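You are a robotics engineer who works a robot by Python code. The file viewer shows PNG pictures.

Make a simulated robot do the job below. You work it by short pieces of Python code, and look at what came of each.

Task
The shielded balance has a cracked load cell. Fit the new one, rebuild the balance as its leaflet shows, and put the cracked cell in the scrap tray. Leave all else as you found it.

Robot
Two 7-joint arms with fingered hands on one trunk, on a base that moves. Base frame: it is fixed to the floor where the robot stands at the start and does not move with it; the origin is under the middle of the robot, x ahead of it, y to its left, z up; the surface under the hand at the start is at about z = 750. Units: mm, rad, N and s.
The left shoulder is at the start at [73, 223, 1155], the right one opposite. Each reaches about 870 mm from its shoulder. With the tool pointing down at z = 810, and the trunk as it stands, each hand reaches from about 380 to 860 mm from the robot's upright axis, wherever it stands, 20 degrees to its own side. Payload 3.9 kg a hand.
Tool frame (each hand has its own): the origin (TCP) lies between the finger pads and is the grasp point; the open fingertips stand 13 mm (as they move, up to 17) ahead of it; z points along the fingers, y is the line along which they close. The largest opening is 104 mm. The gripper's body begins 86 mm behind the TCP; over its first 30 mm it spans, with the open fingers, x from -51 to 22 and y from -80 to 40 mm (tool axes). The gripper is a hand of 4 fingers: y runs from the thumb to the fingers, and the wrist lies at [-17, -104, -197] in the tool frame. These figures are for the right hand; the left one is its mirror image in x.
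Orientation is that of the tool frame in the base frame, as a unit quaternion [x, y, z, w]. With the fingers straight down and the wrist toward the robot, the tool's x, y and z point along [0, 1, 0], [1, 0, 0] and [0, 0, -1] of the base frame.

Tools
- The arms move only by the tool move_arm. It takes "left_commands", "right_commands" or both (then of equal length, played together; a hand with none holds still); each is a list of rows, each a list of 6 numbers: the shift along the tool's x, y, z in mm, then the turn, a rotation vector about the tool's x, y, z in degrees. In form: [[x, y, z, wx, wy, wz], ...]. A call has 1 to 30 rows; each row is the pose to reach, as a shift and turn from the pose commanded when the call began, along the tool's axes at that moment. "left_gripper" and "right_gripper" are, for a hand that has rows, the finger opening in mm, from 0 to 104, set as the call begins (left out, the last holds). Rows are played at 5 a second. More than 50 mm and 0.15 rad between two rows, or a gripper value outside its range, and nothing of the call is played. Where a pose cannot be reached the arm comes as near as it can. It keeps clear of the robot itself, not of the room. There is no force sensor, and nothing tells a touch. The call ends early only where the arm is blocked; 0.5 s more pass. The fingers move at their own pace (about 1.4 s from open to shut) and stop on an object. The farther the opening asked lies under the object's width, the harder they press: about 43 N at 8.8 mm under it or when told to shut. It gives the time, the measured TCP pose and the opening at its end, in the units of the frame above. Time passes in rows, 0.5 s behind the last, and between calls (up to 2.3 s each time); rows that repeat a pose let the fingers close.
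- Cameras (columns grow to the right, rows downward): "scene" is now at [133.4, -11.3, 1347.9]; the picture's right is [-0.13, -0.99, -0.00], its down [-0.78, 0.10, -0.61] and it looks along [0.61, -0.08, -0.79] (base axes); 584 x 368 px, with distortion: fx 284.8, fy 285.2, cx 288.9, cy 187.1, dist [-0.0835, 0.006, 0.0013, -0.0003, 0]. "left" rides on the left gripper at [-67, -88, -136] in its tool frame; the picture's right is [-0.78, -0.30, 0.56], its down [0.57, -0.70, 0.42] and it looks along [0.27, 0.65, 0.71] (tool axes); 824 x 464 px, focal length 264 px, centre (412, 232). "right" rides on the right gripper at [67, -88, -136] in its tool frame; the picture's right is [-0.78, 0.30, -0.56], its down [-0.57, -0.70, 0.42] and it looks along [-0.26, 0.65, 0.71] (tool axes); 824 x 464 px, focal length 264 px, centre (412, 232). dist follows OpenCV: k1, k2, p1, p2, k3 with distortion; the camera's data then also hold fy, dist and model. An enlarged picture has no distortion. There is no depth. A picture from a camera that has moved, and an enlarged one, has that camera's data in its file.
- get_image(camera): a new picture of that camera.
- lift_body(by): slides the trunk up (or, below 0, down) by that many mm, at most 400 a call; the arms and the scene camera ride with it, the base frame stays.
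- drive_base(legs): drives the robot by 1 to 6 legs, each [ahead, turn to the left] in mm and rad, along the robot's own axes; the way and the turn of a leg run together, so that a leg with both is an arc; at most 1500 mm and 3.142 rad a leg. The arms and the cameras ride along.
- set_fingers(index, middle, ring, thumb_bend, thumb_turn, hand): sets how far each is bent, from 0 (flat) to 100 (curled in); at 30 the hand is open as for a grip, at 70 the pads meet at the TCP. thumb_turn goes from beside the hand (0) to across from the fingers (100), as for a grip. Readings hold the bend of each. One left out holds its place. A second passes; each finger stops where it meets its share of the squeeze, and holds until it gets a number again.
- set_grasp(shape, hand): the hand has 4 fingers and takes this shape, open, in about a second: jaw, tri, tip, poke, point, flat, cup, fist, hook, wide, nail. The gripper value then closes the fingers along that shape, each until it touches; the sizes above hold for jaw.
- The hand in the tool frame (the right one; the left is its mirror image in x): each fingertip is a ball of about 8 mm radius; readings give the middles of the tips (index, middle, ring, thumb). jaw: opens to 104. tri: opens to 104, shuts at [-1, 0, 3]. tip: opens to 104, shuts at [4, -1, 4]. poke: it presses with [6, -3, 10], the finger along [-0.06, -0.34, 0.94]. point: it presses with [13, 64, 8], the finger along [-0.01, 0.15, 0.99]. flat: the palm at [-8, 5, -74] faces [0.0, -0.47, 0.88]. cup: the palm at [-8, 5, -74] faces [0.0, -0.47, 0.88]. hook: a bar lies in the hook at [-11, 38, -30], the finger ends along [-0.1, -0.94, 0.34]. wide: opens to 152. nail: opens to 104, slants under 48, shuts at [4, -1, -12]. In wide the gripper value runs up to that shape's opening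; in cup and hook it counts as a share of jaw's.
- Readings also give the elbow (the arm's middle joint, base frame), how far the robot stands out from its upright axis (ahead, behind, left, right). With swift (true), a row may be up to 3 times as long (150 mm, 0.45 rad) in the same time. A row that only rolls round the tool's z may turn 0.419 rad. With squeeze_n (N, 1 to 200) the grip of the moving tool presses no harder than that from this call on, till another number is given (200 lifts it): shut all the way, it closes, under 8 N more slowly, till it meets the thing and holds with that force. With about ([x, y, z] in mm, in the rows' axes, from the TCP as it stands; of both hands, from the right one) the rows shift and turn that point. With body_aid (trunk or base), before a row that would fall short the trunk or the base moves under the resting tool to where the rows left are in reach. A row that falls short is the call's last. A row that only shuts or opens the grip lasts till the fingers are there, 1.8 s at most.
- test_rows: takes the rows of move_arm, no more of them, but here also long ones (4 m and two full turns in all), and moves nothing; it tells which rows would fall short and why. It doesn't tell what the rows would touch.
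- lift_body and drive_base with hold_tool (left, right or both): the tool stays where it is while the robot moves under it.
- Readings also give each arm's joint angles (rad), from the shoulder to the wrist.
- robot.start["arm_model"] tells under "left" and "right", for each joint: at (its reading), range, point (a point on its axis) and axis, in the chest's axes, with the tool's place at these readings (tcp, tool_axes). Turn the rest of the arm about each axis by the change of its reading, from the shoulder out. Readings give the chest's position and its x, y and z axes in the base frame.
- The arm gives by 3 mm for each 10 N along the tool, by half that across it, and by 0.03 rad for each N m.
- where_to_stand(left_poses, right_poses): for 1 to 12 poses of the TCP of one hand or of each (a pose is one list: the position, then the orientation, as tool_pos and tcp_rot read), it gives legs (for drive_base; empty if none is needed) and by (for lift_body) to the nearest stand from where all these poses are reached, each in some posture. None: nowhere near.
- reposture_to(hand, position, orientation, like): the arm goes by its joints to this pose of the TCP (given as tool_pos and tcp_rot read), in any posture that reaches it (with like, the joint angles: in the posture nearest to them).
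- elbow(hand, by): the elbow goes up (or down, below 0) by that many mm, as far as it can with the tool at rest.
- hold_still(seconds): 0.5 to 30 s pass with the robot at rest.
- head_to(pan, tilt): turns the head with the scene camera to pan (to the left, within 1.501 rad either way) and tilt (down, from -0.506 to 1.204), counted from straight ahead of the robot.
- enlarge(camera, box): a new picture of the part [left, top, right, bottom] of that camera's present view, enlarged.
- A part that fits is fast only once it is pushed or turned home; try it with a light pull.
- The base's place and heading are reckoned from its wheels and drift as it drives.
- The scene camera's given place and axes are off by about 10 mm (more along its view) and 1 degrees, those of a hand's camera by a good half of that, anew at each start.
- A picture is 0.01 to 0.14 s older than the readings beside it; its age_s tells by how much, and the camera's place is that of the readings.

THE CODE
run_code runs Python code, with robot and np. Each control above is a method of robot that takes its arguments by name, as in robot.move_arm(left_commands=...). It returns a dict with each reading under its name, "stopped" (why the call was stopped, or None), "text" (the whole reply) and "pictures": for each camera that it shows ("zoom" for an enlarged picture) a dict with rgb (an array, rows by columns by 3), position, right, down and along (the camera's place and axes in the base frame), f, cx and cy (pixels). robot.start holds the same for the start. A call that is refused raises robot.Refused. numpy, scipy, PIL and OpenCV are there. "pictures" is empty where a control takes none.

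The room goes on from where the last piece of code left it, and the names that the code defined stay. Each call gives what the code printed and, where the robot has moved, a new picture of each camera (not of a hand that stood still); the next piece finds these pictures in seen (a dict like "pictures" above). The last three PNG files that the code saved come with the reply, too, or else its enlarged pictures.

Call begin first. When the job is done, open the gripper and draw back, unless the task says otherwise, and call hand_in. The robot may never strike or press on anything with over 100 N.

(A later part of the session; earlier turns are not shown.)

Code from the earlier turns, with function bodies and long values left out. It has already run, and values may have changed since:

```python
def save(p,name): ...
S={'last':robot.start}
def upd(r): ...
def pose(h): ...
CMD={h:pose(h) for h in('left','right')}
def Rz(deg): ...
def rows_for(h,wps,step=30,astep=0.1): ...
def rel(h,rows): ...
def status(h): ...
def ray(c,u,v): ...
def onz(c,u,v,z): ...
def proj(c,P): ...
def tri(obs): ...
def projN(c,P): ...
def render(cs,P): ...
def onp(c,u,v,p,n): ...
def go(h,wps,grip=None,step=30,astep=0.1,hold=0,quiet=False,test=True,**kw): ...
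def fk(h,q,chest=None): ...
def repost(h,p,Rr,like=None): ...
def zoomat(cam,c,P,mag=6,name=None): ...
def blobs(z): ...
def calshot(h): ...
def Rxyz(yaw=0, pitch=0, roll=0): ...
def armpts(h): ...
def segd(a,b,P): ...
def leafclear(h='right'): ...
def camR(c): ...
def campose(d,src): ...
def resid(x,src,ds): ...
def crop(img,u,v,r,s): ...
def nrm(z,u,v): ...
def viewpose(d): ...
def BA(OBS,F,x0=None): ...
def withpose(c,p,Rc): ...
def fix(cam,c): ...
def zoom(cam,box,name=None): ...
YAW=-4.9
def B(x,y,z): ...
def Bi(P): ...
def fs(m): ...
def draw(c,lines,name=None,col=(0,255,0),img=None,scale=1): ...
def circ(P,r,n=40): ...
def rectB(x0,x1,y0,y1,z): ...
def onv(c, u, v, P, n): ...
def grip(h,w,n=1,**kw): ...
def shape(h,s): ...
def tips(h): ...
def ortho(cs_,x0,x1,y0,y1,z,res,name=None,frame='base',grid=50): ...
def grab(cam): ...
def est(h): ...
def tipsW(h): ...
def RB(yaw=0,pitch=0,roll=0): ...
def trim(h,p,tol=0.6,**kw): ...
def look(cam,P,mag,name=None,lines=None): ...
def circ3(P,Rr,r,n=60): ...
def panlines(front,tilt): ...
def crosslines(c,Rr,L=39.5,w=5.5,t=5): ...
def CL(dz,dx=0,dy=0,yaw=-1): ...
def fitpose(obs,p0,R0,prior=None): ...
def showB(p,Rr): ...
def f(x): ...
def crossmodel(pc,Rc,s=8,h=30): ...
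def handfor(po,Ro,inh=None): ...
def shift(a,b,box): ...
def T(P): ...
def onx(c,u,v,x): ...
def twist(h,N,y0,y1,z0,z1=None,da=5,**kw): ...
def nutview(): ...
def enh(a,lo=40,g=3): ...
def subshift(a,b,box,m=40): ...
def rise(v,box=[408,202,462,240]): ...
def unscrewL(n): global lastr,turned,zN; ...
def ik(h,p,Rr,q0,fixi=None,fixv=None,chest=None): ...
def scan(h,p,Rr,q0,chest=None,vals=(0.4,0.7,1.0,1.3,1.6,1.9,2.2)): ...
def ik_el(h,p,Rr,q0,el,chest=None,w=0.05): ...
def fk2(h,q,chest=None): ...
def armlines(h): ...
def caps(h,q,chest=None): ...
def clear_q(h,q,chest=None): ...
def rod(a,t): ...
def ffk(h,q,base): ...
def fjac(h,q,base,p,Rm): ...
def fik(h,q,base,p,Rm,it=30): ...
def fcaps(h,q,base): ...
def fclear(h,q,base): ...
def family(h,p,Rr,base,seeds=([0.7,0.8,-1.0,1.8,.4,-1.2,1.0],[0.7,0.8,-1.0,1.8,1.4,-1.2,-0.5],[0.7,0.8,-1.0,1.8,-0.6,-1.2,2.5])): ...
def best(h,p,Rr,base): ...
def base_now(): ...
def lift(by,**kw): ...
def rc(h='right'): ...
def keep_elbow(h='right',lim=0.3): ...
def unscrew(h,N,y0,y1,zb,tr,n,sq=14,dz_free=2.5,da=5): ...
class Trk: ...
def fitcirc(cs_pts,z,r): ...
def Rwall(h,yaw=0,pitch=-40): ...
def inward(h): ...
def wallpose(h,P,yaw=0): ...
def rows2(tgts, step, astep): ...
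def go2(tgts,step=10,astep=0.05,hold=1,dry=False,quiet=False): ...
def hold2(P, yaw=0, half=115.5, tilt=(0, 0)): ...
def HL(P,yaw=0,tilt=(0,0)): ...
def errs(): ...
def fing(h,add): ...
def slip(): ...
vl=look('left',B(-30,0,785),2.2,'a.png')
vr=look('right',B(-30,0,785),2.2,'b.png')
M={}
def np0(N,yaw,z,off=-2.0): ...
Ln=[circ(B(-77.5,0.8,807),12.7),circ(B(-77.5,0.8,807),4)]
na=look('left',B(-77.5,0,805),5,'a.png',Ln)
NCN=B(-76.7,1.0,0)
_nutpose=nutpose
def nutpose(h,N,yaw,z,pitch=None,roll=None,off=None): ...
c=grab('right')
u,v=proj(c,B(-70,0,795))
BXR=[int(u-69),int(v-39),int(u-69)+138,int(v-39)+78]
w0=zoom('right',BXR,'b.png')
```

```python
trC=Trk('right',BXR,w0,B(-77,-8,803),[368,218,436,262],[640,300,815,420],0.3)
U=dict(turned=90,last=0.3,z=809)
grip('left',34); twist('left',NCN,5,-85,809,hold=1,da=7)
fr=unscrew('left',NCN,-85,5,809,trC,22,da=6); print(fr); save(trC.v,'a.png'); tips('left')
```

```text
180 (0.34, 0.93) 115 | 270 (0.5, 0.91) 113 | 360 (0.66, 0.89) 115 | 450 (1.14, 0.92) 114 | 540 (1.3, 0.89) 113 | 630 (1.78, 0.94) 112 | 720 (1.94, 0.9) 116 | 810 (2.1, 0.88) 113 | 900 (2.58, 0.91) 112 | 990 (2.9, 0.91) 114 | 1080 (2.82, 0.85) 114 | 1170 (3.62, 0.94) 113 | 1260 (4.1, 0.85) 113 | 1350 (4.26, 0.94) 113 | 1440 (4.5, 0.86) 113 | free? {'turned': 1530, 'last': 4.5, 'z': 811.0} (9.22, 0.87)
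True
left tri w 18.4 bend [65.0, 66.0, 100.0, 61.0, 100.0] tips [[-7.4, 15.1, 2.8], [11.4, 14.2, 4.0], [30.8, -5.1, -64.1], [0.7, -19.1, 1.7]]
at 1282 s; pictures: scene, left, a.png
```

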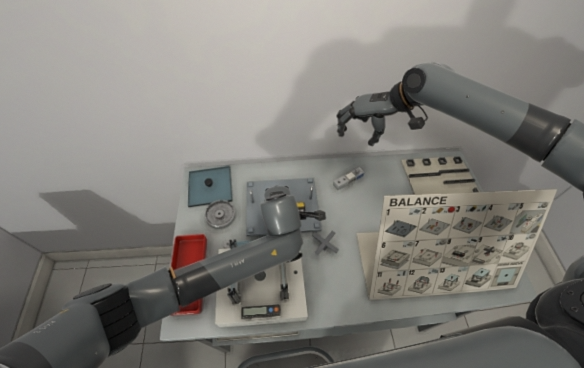

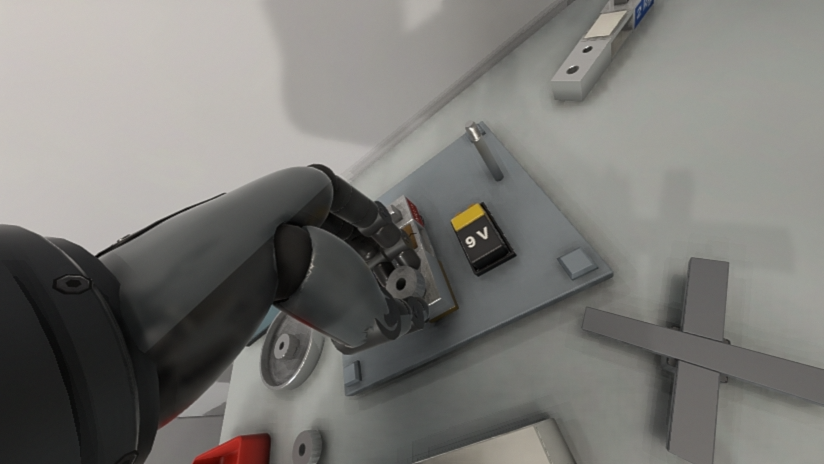

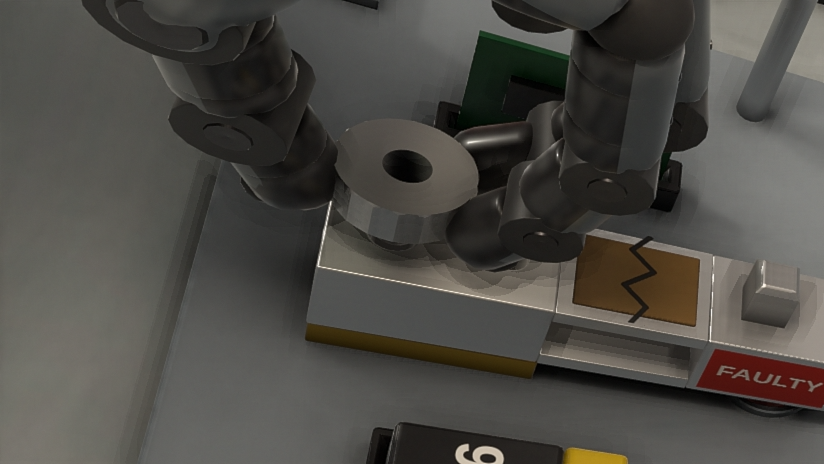

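```python
go('left',[nutpose('left',NCN,5,830)],step=2.5,hold=1); tips('left')
look('right',B(-70,0,805),6,'a.png')
R0_=RB(0,0,0)
go('left',[nutpose('left',NCN,0,900),(np.array([572,210,900.]),R0_),(np.array([572,212,785.]),R0_)],step=15,hold=3)
look('left',[572,212,770],2,'b.png')
go('left',[(np.array([572,212,764.]),None)],step=3,hold=2); tips('left')
grip('left',0,n=1,squeeze_n=4);grip('left',33)
go('left',[(np.array([572,212,800.]),None)],step=8,hold=2)
vn3=look('left',[572,212,757],5,'c.png',[circ([572,212,762],12.7)])
```

```text
left pos [523.8 -64.  827.7] err [ 0.87 -0.55 -2.3 ] aerr [ 0.2 -0.1 -0.1] w 18.3 q [0.552, 0.237, -1.23, 1.412, -0.07, -1.208, 1.412] t 1284.1
left tri w 18.3 bend [65.0, 66.0, 100.0, 61.0, 100.0] tips [[-7.4, 15.1, 2.8], [11.4, 14.2, 4.0], [30.8, -5.1, -64.1], [0.7, -19.1, 1.7]]
left pos [573.  214.1 785.7] err [1.  2.1 0.7] aerr [ 0.2 -0.2 -0.2] w 18.1 q [0.354, 0.757, -0.974, 1.485, 0.18, -0.689, 1.028] t 1291.6
left pos [572.8 212.7 763.1] err [ 0.8  0.7 -0.9] aerr [ 0.2 -0.2 -0.2] w 18.1 q [0.349, 0.702, -0.981, 1.395, 0.141, -0.642, 1.037] t 1293.5
left tri w 18.1 bend [65.0, 66.0, 100.0, 61.0, 100.0] tips [[-8.2, 15.1, 3.8], [10.6, 13.4, 3.7], [30.4, -3.8, -64.4], [0.7, -19.1, 1.7]]
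left pos [573.  212.4 798.2] err [ 1.   0.4 -1.8] aerr [ 0.2 -0.2 -0.2] w 33.5 q [0.361, 0.787, -0.981, 1.538, 0.194, -0.721, 1.04] t 1296.9
at 1297 s; pictures: scene, left, a.png, b.png, c.png
```

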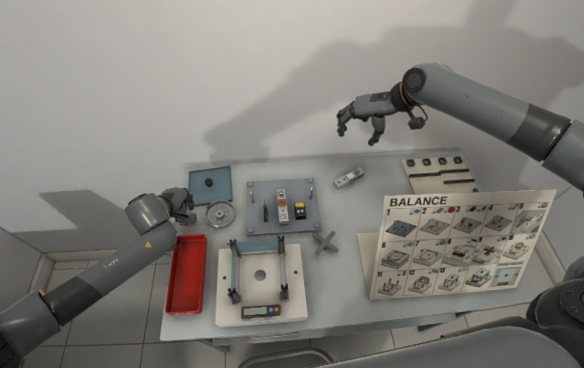

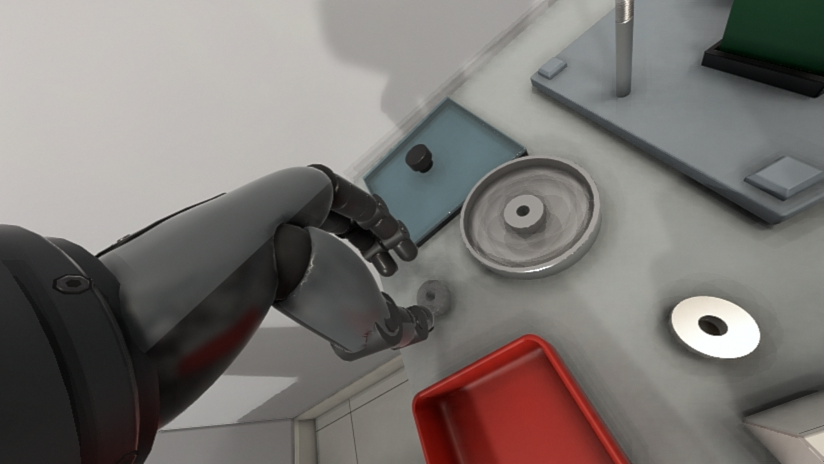

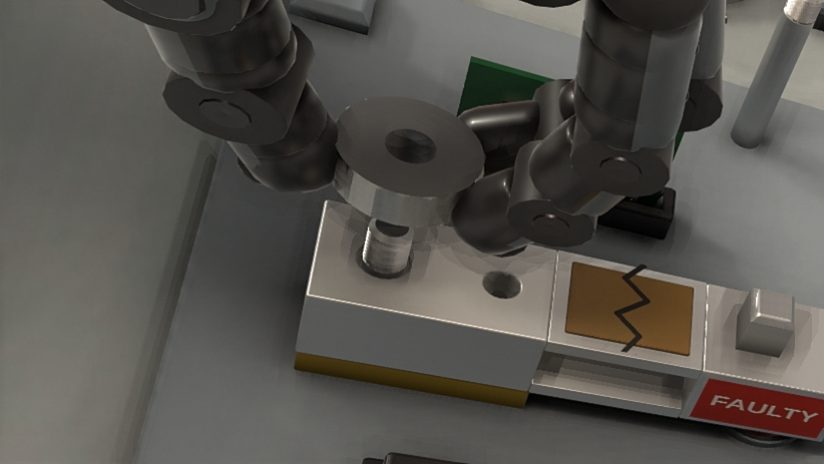

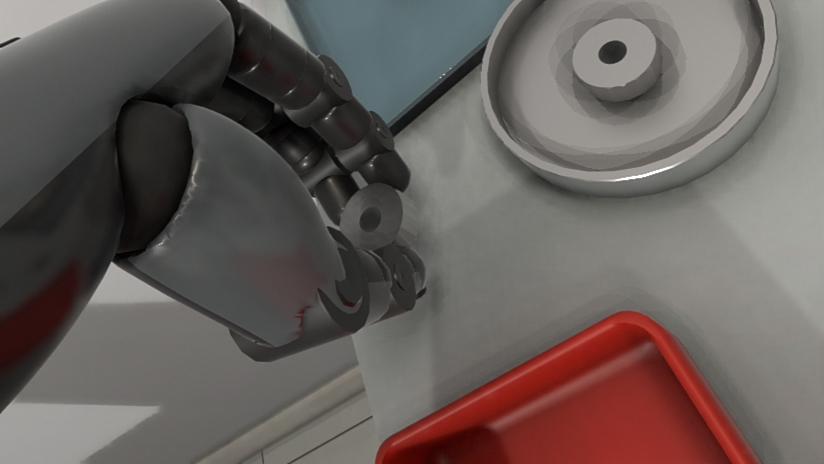

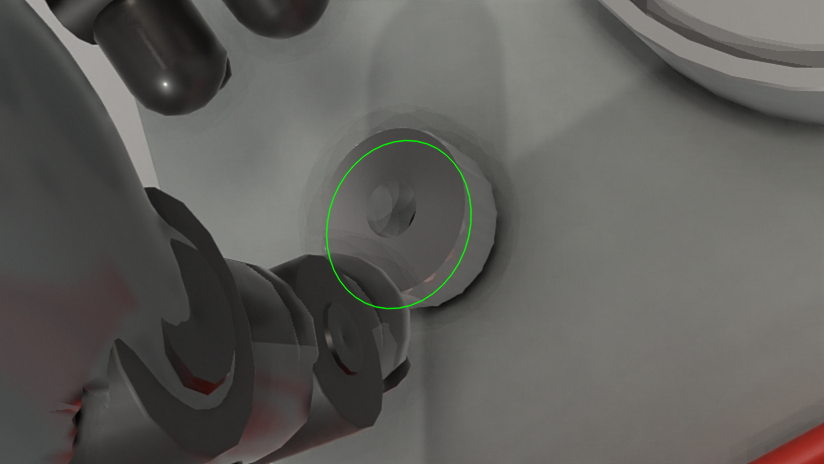

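```python
NUT3=onz(vn3,391,208,762); print(NUT3)
RCL=RB(-90,1,0)
go('left',[(np.array([572,200,900.]),None),(B(-56,1,900),RCL)],grip=37,step=20,hold=0)
go('left',[(B(-56,1.5,815),RCL)],step=12,hold=2); print(Bi(tipsW('left')))
def celllines(p,Rr):
    W=lambda *v:np.array(p)+Rr.apply(v)   # origin: big hole centre on the top face
    rect=lambda z:[W(-13,-12.6,z),W(98,-12.6,z),W(98,12.6,z),W(-13,12.6,z),W(-13,-12.6,z)]
    return [rect(0),rect(-19.5),circ3(W(0,0,0),Rr,5),circ3(W(22,0,0),Rr,4),[W(74+a*7,b*3.5,12) for a,b in((0,1),(1,1),(1,-1),(0,-1),(0,1))]]
Lc=celllines(B(-77,0.7,794.5),Rz(YAW))
oa=look('left',B(-56,0,795),3,'a.png',Lc);ob=look('right',B(-40,0,790),4.5,'b.png',Lc);look('scene',B(-40,0,790),6,'c.png',Lc);
```

```text
[574.51 211.76 762.  ]
left pos [543.9 -63.9 899.1] err [ 2.34  1.32 -0.9 ] aerr [ 0.2 -0.2 -0.1] w 36.6 q [1.023, 0.499, -1.244, 1.391, 1.609, -0.869, -0.796] t 1301.9
left pos [539.9 -63.1 813.5] err [-1.7   1.63 -1.5 ] aerr [ 0.2 -0.2 -0. ] w 36.6 q [0.935, 0.332, -1.258, 1.101, 1.632, -0.81, -1.011] t 1304.0
[[-66.2  -23.88 809.65]
 [-45.9  -23.5  809.79]
 [-26.59  10.35 866.68]
 [-57.03  29.83 810.55]]
at 1304 s; pictures: scene, left, a.png, b.png, c.png
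```

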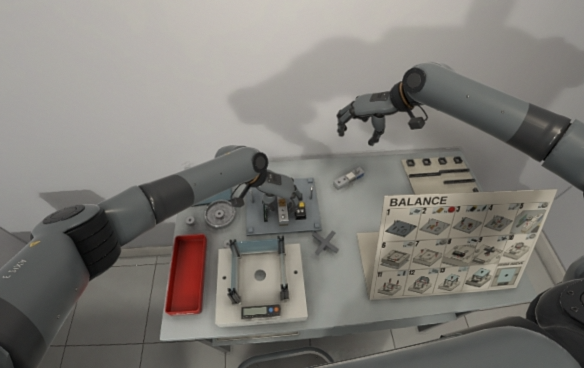

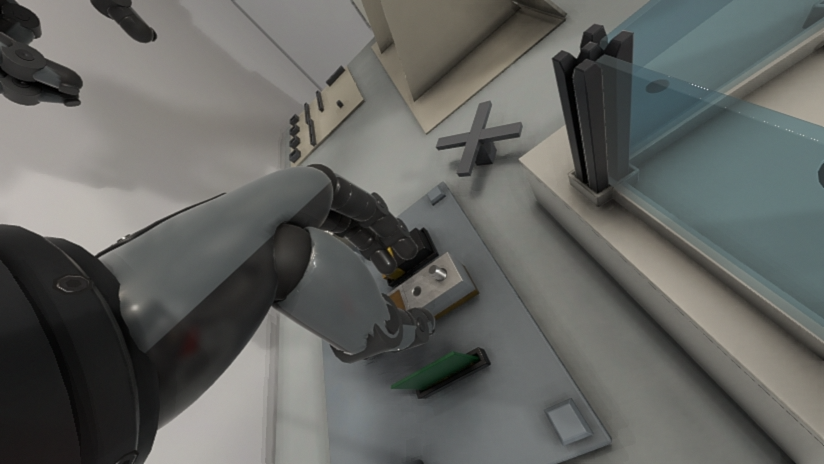

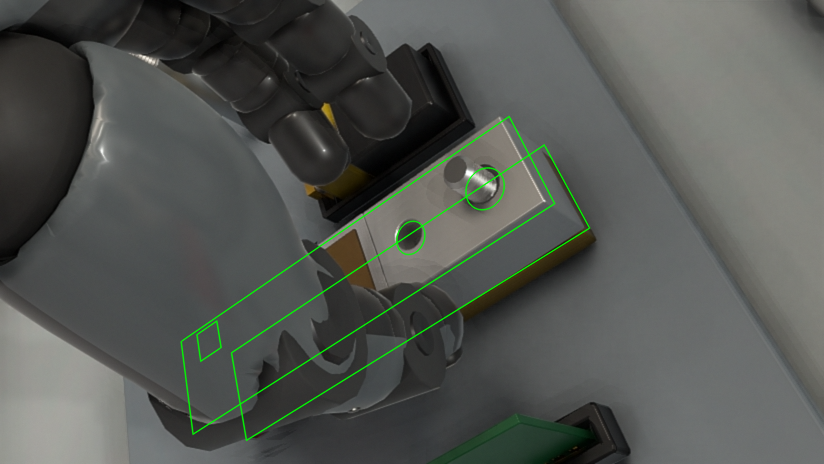

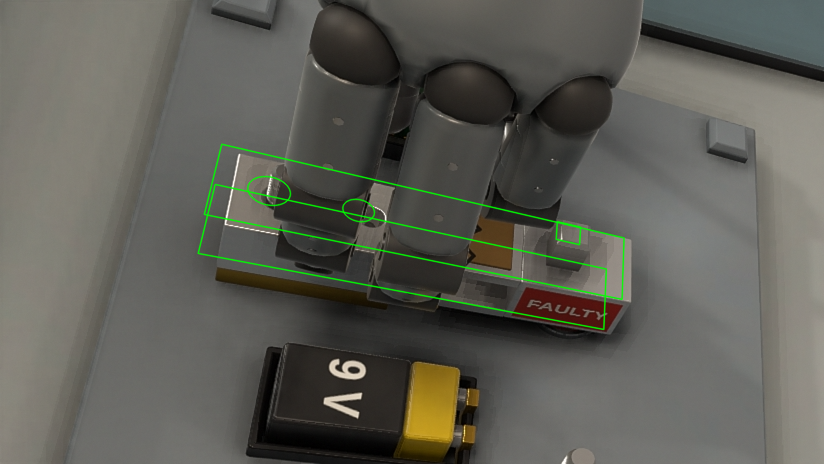

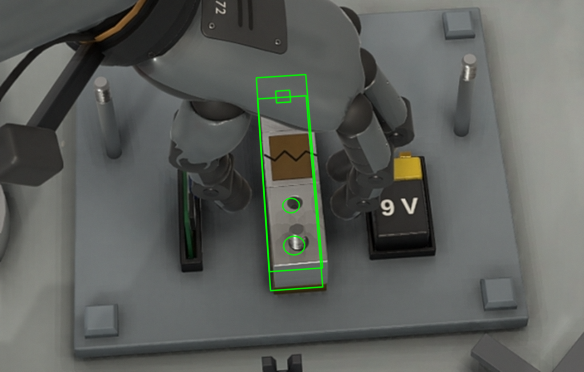

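```python
import inspect
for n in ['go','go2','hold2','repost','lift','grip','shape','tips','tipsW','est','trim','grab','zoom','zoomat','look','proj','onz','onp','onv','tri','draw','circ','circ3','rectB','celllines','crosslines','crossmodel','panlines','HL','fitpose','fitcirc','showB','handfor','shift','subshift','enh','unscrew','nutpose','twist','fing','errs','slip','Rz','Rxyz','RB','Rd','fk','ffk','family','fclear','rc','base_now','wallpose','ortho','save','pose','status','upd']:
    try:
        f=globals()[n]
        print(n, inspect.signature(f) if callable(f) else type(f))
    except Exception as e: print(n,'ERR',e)
status()
print(S.keys())
```

```text
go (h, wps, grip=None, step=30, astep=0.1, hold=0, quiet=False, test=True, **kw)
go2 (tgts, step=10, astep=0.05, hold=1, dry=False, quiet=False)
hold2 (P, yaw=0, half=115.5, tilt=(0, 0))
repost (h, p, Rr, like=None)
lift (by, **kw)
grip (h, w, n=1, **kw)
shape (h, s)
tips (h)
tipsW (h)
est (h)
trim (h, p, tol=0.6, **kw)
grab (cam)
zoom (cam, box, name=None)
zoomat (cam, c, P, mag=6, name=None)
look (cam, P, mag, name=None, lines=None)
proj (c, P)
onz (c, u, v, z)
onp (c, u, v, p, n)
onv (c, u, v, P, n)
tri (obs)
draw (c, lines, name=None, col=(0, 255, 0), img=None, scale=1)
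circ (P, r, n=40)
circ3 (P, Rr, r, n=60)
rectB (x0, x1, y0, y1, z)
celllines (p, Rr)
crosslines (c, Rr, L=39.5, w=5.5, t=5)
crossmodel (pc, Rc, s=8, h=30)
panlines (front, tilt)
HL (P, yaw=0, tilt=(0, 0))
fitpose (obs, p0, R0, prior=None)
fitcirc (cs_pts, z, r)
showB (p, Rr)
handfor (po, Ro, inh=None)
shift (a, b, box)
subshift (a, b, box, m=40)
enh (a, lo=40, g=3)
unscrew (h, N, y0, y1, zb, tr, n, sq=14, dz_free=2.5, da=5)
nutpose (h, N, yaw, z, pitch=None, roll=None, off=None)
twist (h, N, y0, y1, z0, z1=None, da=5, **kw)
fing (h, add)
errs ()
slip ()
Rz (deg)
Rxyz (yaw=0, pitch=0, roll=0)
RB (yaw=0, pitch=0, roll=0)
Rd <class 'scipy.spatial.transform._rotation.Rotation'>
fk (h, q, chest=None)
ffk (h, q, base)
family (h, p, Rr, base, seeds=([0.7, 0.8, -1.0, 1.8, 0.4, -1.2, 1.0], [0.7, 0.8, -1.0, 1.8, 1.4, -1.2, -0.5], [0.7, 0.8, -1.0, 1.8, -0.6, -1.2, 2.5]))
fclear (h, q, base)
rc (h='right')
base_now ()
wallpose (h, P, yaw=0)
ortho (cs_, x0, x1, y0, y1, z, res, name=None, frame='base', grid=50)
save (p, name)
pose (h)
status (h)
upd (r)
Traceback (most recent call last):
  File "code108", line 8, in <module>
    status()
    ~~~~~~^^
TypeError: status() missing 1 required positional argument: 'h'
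at 1304 s; pictures: none, as the robot has not moved
```

```python
status('left'); status('right')
print(S.keys())
cl=grab('left'); cr=grab('right'); cs=grab('scene')
save(cl['rgb'],'a.png') if False else None
```

```text
left pos [539.9 -63.1 813.5] err [-1.7   1.63 -1.5 ] aerr [ 0.2 -0.2 -0. ] w 36.6 q [0.935, 0.332, -1.258, 1.101, 1.632, -0.81, -1.011] t 1304.0
right pos [ 609.1 -269.2  998.8] err [-0.9  0.8 -1.2] aerr [-0.   0.1  0.1] w 59.9 q [0.719, 1.239, -0.845, 1.66, 1.773, -0.803, -0.625] t 1304.0
dict_keys(['last', 'stopped', 'clock', 'left_tool_pos', 'left_tcp_rot', 'left_width', 'left_shape', 'left_bend', 'left_fingertips', 'left_joint angles', 'left_elbow', 'right_tool_pos', 'right_tcp_rot', 'right_width', 'right_shape', 'right_bend', 'right_fingertips', 'right_joint angles', 'right_elbow', 'trunk travel left (down, up)', 'robot x, y, heading', 'stands out', 'chest position', 'chest axes', 'head pan, tilt', 'arm_model', "right joints allow a turn about the tool's z of", 'left hand out of reach, approached as far as the arm can', "left joints allow a turn about the tool's z of", 'right hand out of reach, approached as far as the arm can'])
at 1304 s; pictures: none, as the robot has not moved
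```

```python
CELL0=(B(-76.7,0.8,794.5),Rz(YAW))
z1=look('left',B(-45,0,795),2.0,'a.png',celllines(*CELL0))
z2=look('right',B(-45,0,795),4.0,'b.png',celllines(*CELL0))
z3=look('scene',B(-45,0,795),3.0,'c.png')
print(tipsW('left'))
```

```text
[[529.27 -89.14 809.65]
 [549.53 -90.5  809.79]
 [571.66 -58.42 866.68]
 [542.99 -36.41 810.55]]
at 1304 s; pictures: a.png, b.png, c.png
```

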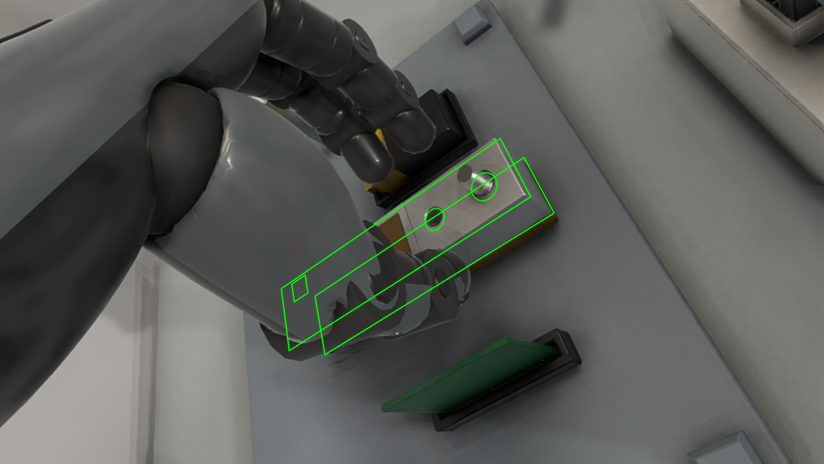

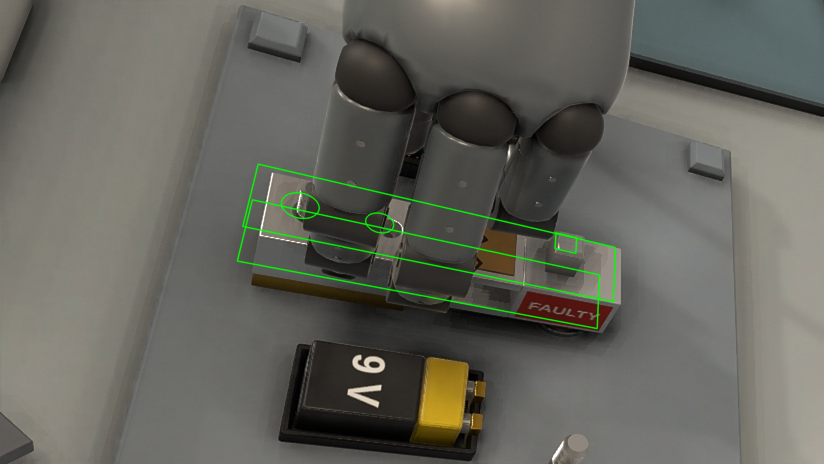

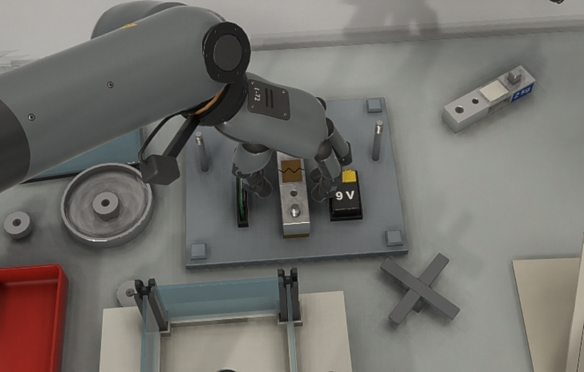

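```python
p0=CMD['left'][0].copy(); print(Bi(p0), Bi(est('left')[0]))
go('left',(p0+[0,0,-13],None),step=8,hold=1)
print(Bi(est('left')[0]))
go('left',(p0+[0,0,-23],None),step=5,hold=1)
print(Bi(est('left')[0]), [Bi(t) for t in tipsW('left')])
z1=look('left',B(-45,0,790),2.0,'a.png')
z2=look('right',B(-45,0,790),4.0,'b.png')
z3=look('scene',B(-45,0,795),4.0,'c.png')
```

```text
[-56.    1.5 815. ] [-57.18   2.56 813.31]
left pos [542.2 -64.  802.2] err [0.6  0.73 0.2 ] aerr [ 0.2 -0.2 -0. ] w 36.6 q [0.925, 0.295, -1.251, 1.037, 1.641, -0.808, -1.054] t 1304.8
[-55.29   1.54 802.  ]
left pos [542.2 -63.5 789.7] err [ 0.6   1.23 -2.3 ] aerr [ 0.2 -0.2 -0. ] w 36.6 q [0.918, 0.264, -1.241, 0.979, 1.649, -0.81, -1.098] t 1305.4
[-56.05   2.05 790.22] [array([-65.05, -24.39, 786.56]), array([-44.75, -24.  , 786.7 ]), array([-25.47,   9.87, 843.59]), array([-55.93,  29.32, 787.45])]
at 1305 s; pictures: scene, left, a.png, b.png, c.png
```

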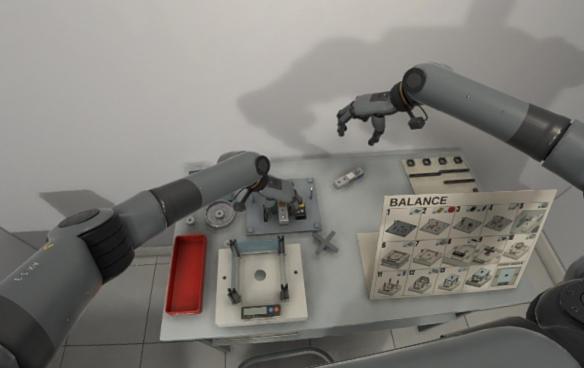

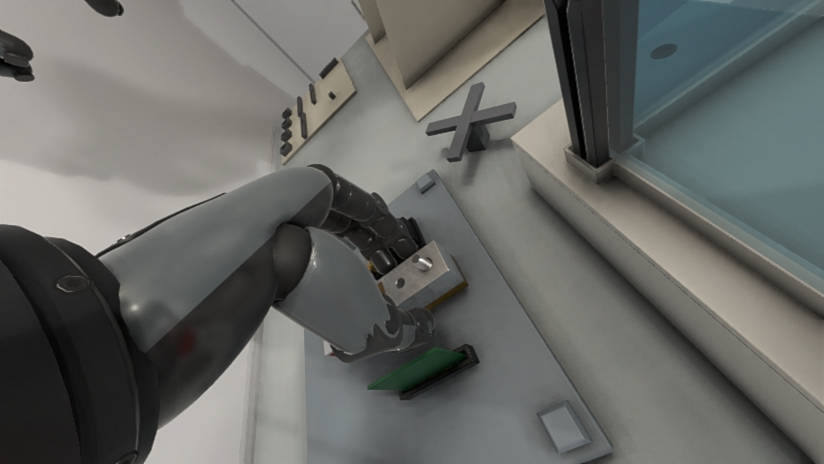

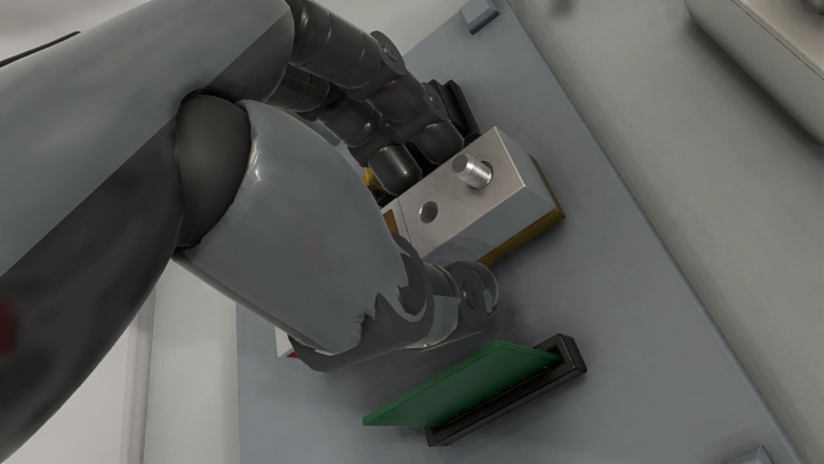

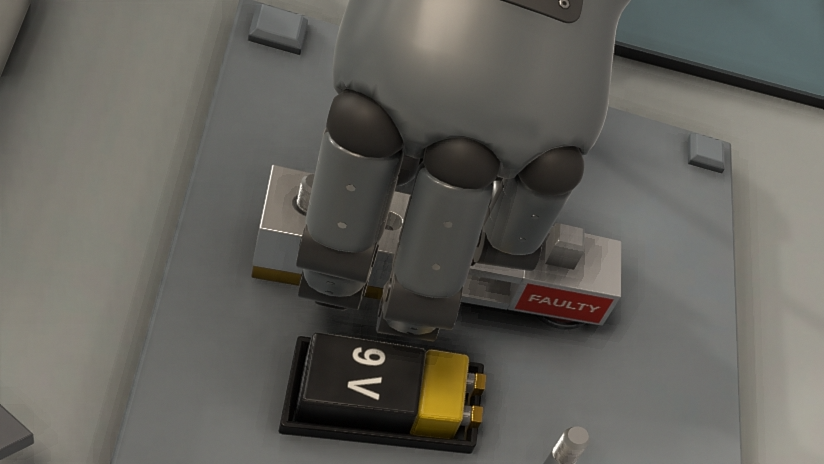

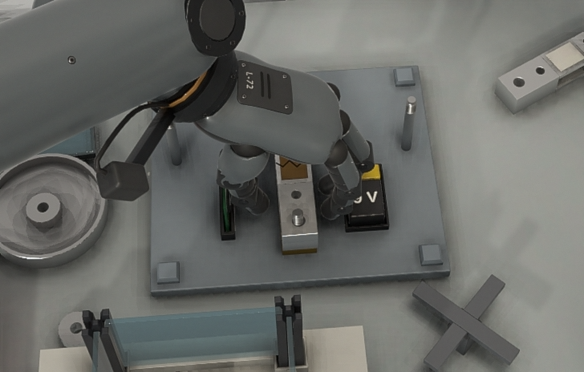

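```python
go('left',(CMD['left'][0]+Rz(YAW).apply([0,-0.8,0.5]),None),step=5,hold=1)
grip('left',0,squeeze_n=20); status('left')
print(Bi(est('left')[0]), [Bi(t).round(1) for t in tipsW('left')])
REFC={'cmd':CMD['left'],'est':est('left')}
REFC['l1']=grab('left')
REFC['lz']=look('left',B(-60,0,794),3.0,'a.png')
REFC['r']=look('right',B(-35,0,790),5.0,'b.png')
REFC['s']=look('scene',B(-45,0,795),5.0,'c.png')
```

```text
left pos [542.4 -65.1 792.2] err [ 0.87  0.42 -0.3 ] aerr [ 0.2 -0.2 -0. ] w 36.6 q [0.918, 0.262, -1.243, 0.981, 1.648, -0.808, -1.093] t 1305.9
left pos [542.  -65.2 792.7] err [0.47 0.32 0.2 ] aerr [ 0.1 -0.2 -0. ] w 19.0 q [0.918, 0.262, -1.241, 0.979, 1.649, -0.808, -1.094] t 1307.4
[-55.9   -0.52 792.69] [array([-64. , -18.1, 789.8]), array([-44.6, -17.5, 789.4]), array([-25.6,   7.1, 852.8]), array([-55.1,  19.1, 789.6])]
at 1307 s; pictures: scene, left, a.png, b.png, c.png
```

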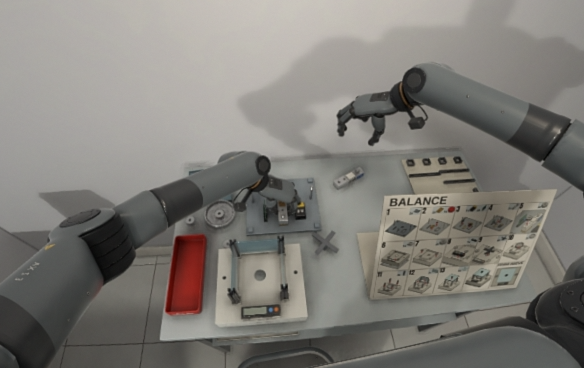

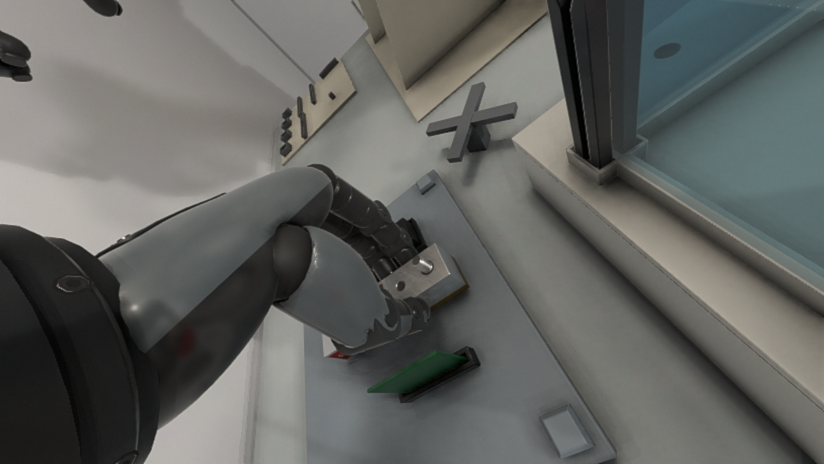

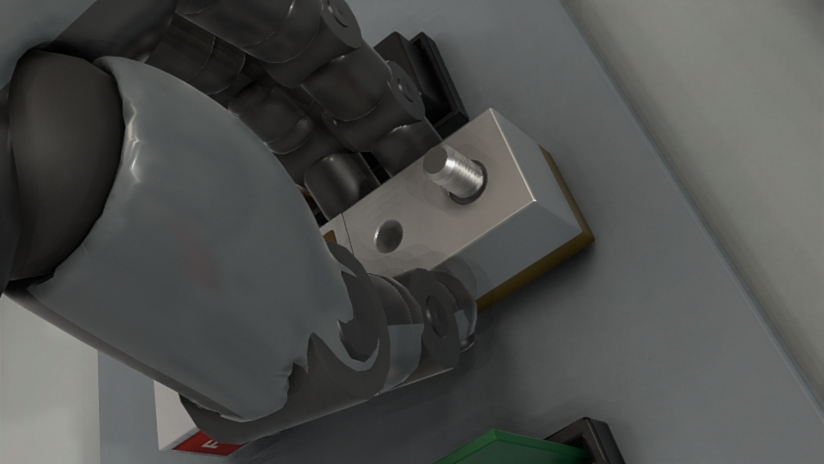

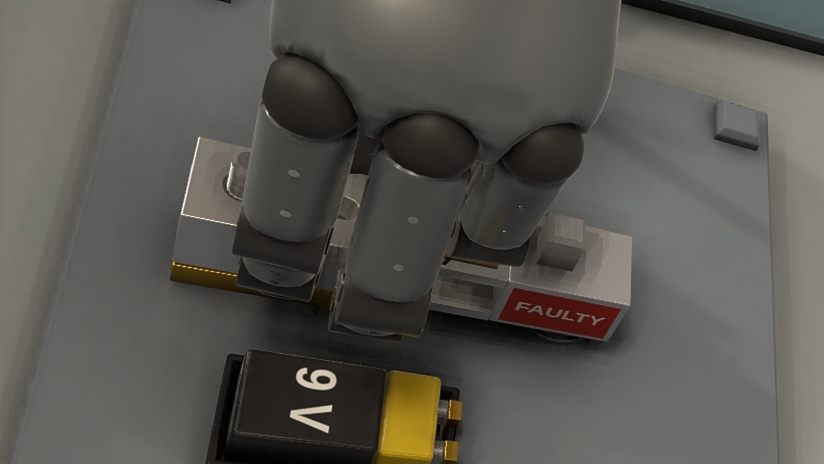

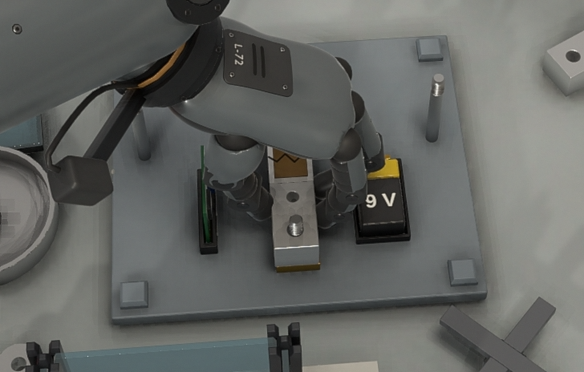

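```python
p0=CMD['left'][0].copy()
go('left',(p0+[0,0,8],None),step=2,hold=1)
look('left',B(-60,0,802),3.0,'a.png'); look('right',B(-35,0,790),5.0,'b.png'); look('scene',B(-45,0,795),5.0,'c.png');
```

```text
left pos [542.3 -65.6 797.7] err [ 0.77 -0.08 -2.8 ] aerr [ 0.2 -0.2  0.1] w 19.0 q [0.922, 0.283, -1.246, 1.025, 1.635, -0.81, -1.058] t 1308.6
at 1309 s; pictures: scene, left, a.png, b.png, c.png
```

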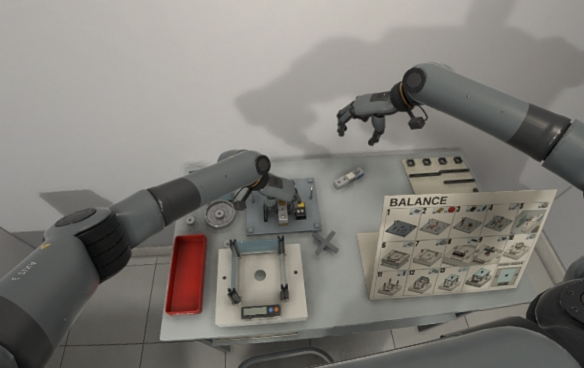

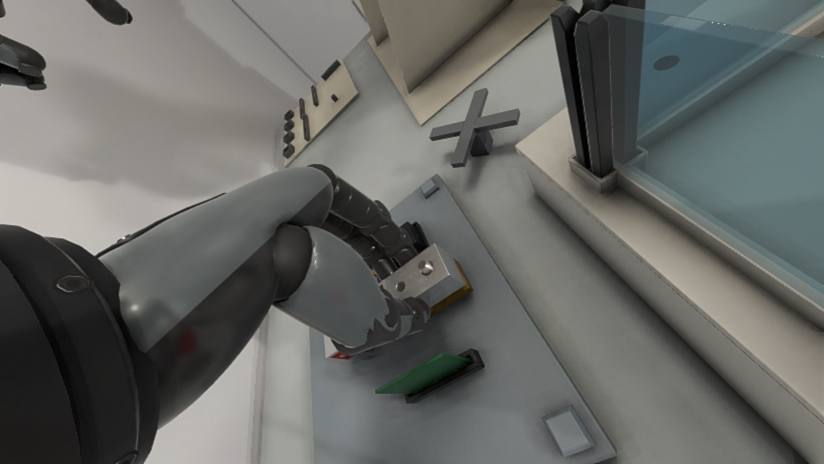

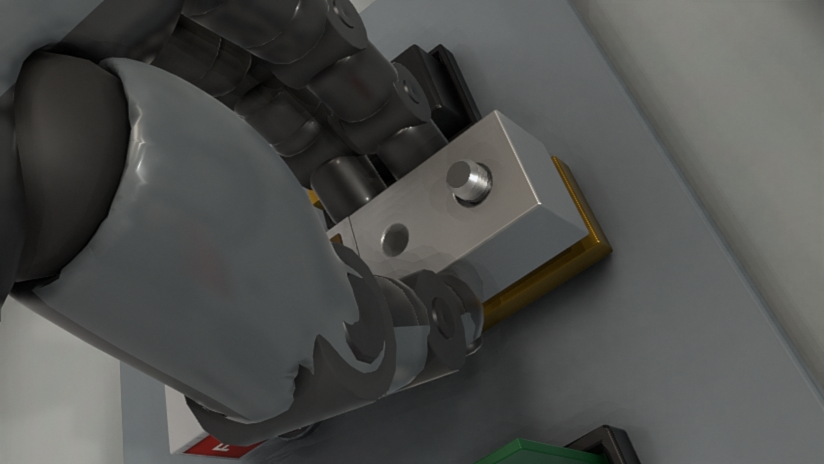

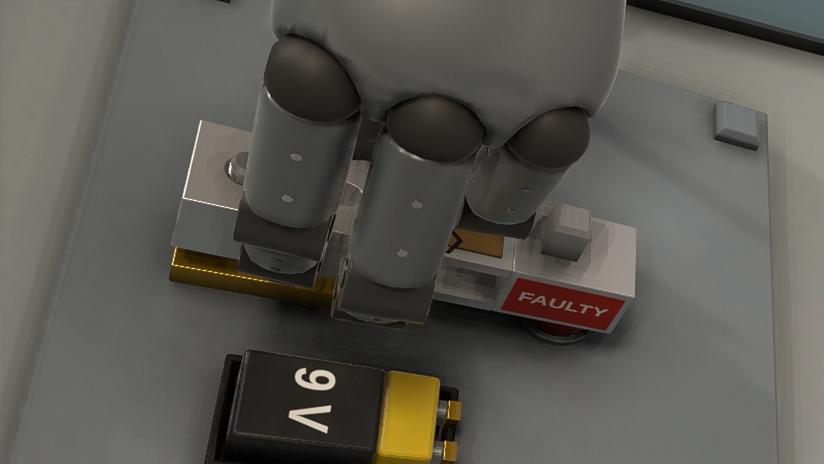

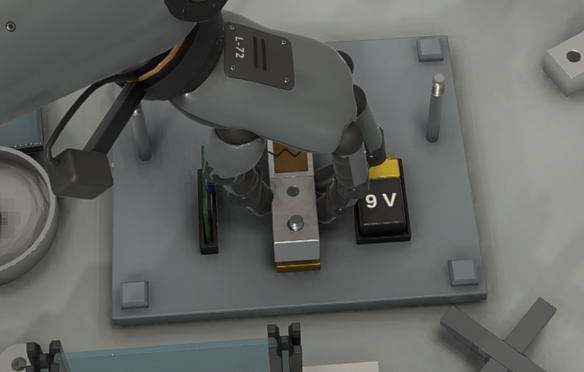

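```python
go('left',(p0+[0,0,22],None),step=2,hold=1)
look('left',B(-60,0,816),3.0,'a.png'); look('right',B(-35,0,795),5.0,'b.png'); look('scene',B(-45,0,800),5.0,'c.png');
```

```text
left pos [541.8 -64.9 814. ] err [ 0.27  0.62 -0.5 ] aerr [ 0.1 -0.2 -0. ] w 19.1 q [0.946, 0.328, -1.274, 1.093, 1.648, -0.799, -1.012] t 1310.5
at 1311 s; pictures: scene, left, a.png, b.png, c.png
```

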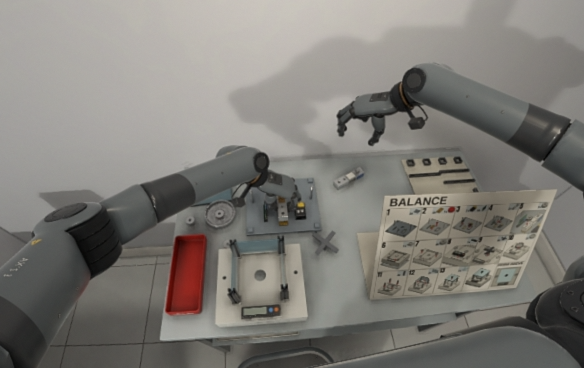

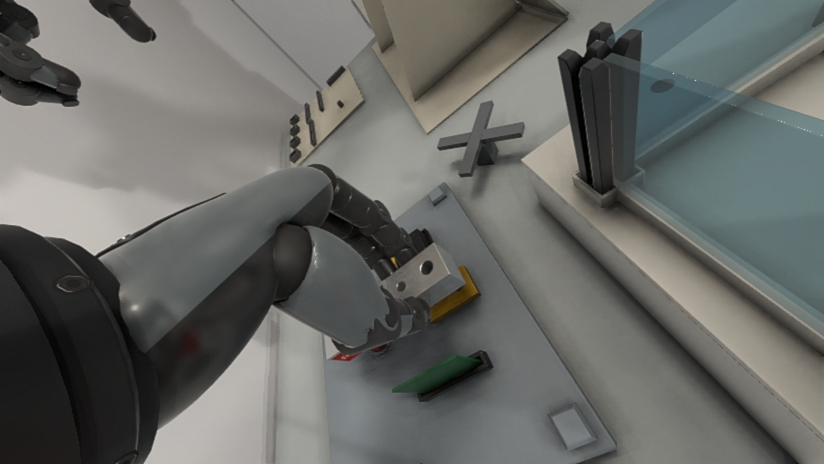

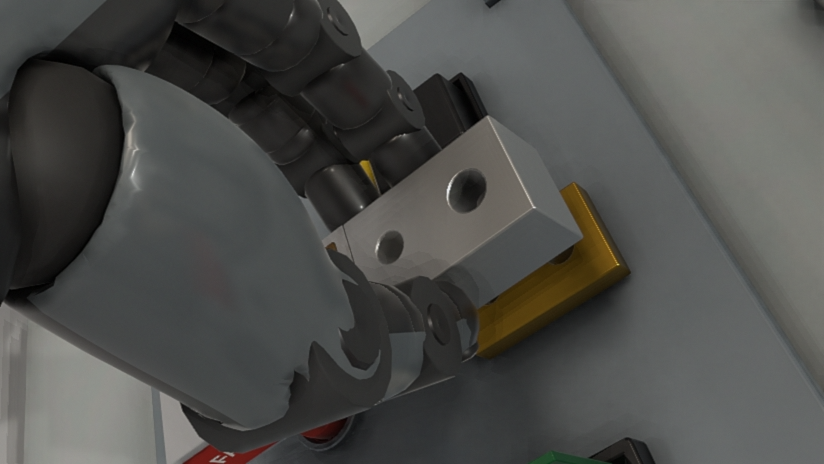

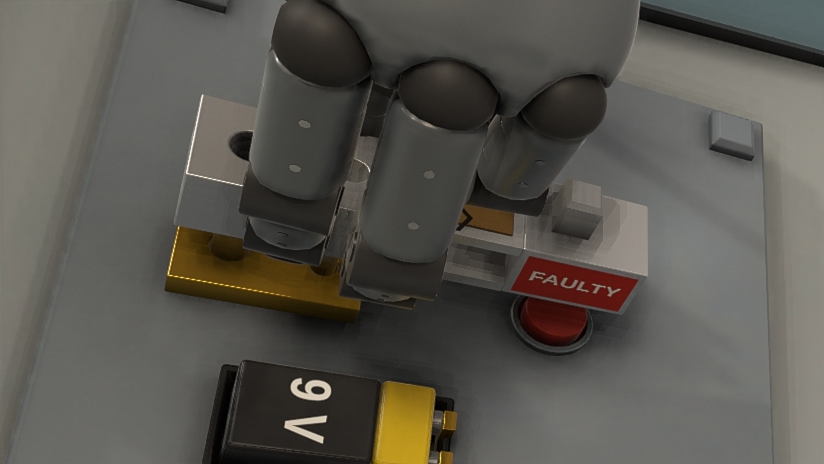

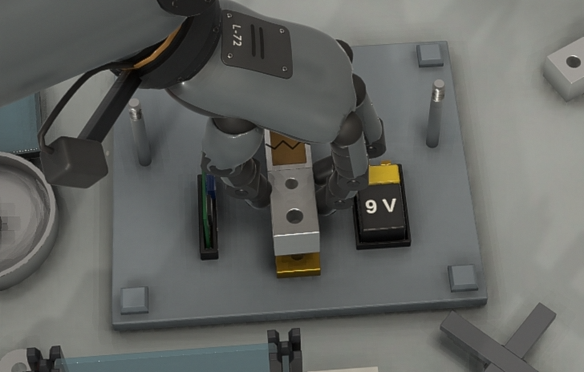

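```python
go('left',(p0+[0,0,40],None),step=3,hold=1)
REFC['lz40']=look('left',B(-60,0,830),3.0,'a.png'); REFC['l40']=grab('left'); REFC['cmd40']=CMD['left']
go('left',(p0+[0,0,70],None),step=6,hold=1)
look('right',B(-35,0,810),3.5,'b.png'); look('scene',B(-45,0,820),4.0,'c.png');
```

```text
left pos [542.8 -65.3 830.7] err [ 1.27  0.22 -1.8 ] aerr [ 0.2 -0.1 -0. ] w 18.9 q [0.96, 0.368, -1.272, 1.168, 1.632, -0.812, -0.955] t 1312.2
left pos [542.1 -64.  861.8] err [ 0.57  1.52 -0.7 ] aerr [ 0.2 -0.2 -0. ] w 18.9 q [0.984, 0.433, -1.262, 1.281, 1.611, -0.834, -0.874] t 1313.8
at 1314 s; pictures: scene, left, a.png, b.png, c.png
```

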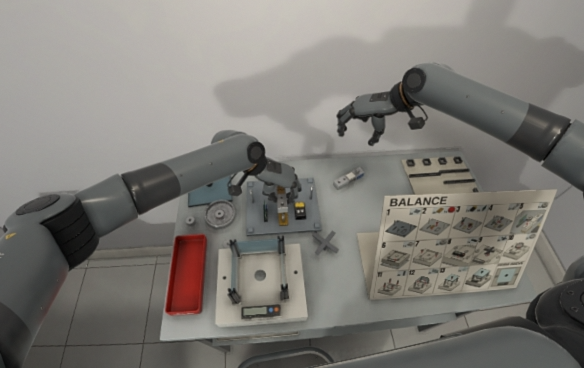

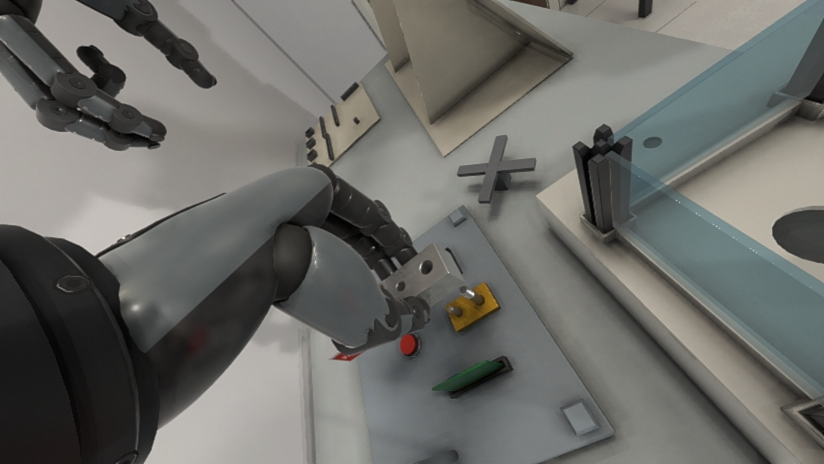

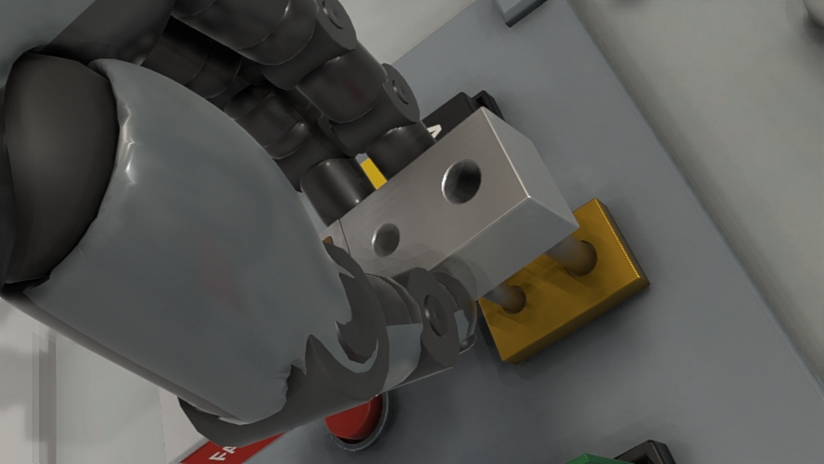

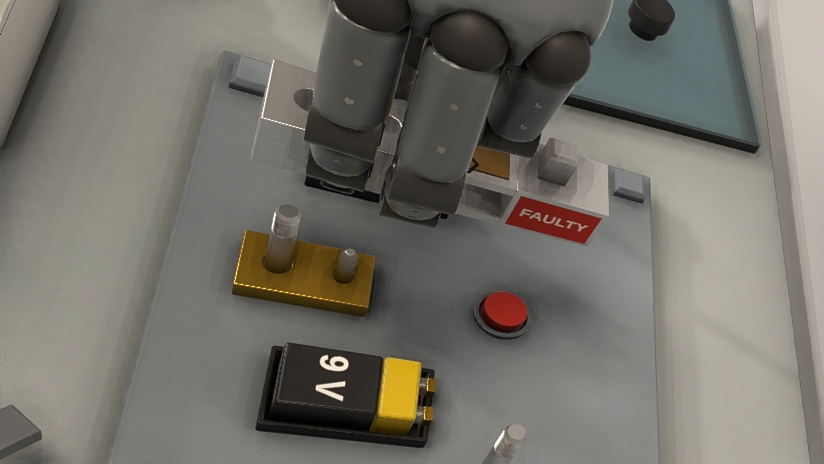

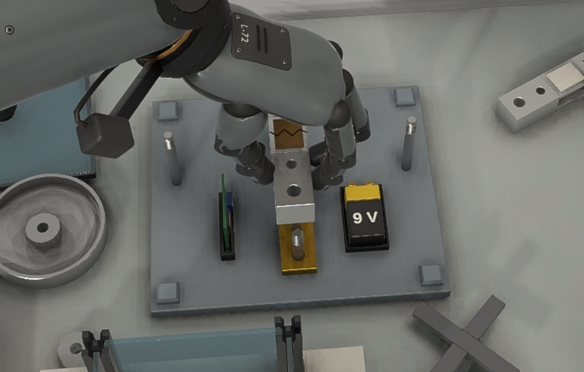

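```python
zr=look('right',B(-35,0,835),4.5,'a.png'); zl=look('left',B(-70,0,830),3.0,'b.png'); zs=look('scene',B(-60,0,800),6.0,'c.png')
REFC['r70']=zr;REFC['l70']=zl;REFC['s70']=zs;REFC['cmd70']=CMD['left']; REFC['est70']=est('left')
# seated cell geometry from the reference pictures
r=REFC['r']; l=REFC['lz']
for nm,uv,z in [('HfT',(199,138),794.5),('HnT',(181,214),794.5),('HnB',(172,262),775),('PfT',(631,236),794.5),('PnT',(630,306),794.5),('PnB',(608,341),775)]:
    print(nm,Bi(onz(r,*uv,z)).round(1))
for nm,uv,z in [('HrT',(492,108),794.5),('HlT',(534,201),794.5),('HlB',(582,229),775),('HrB',(540,147),775),('big',(468,183),794.5),('small',(388,236),794.5),('PlT',(161,448),794.5),('studtop',(434,159),806)]:
    print(nm,Bi(onz(l,*uv,z)).round(1))
```

```text
HfT [-85.8  12.  794.5]
HnT [-85.9 -12.7 794.5]
HnB [-85.9 -14.3 775. ]
PfT [ 22.5  12.6 794.5]
PnT [ 22.8 -13.2 794.5]
PnB [ 22.4 -13.9 775. ]
HrT [-88.3 -14.8 794.5]
HlT [-87.8  10.1 794.5]
HlB [-89.   10.8 775. ]
HrB [-89.1 -12.3 775. ]
big [-76.4  -2.2 794.5]
small [-54.3  -2.6 794.5]
PlT [ 20.   10.4 794.5]
studtop [-76.   -3.9 806. ]
at 1314 s; pictures: a.png, b.png, c.png
```

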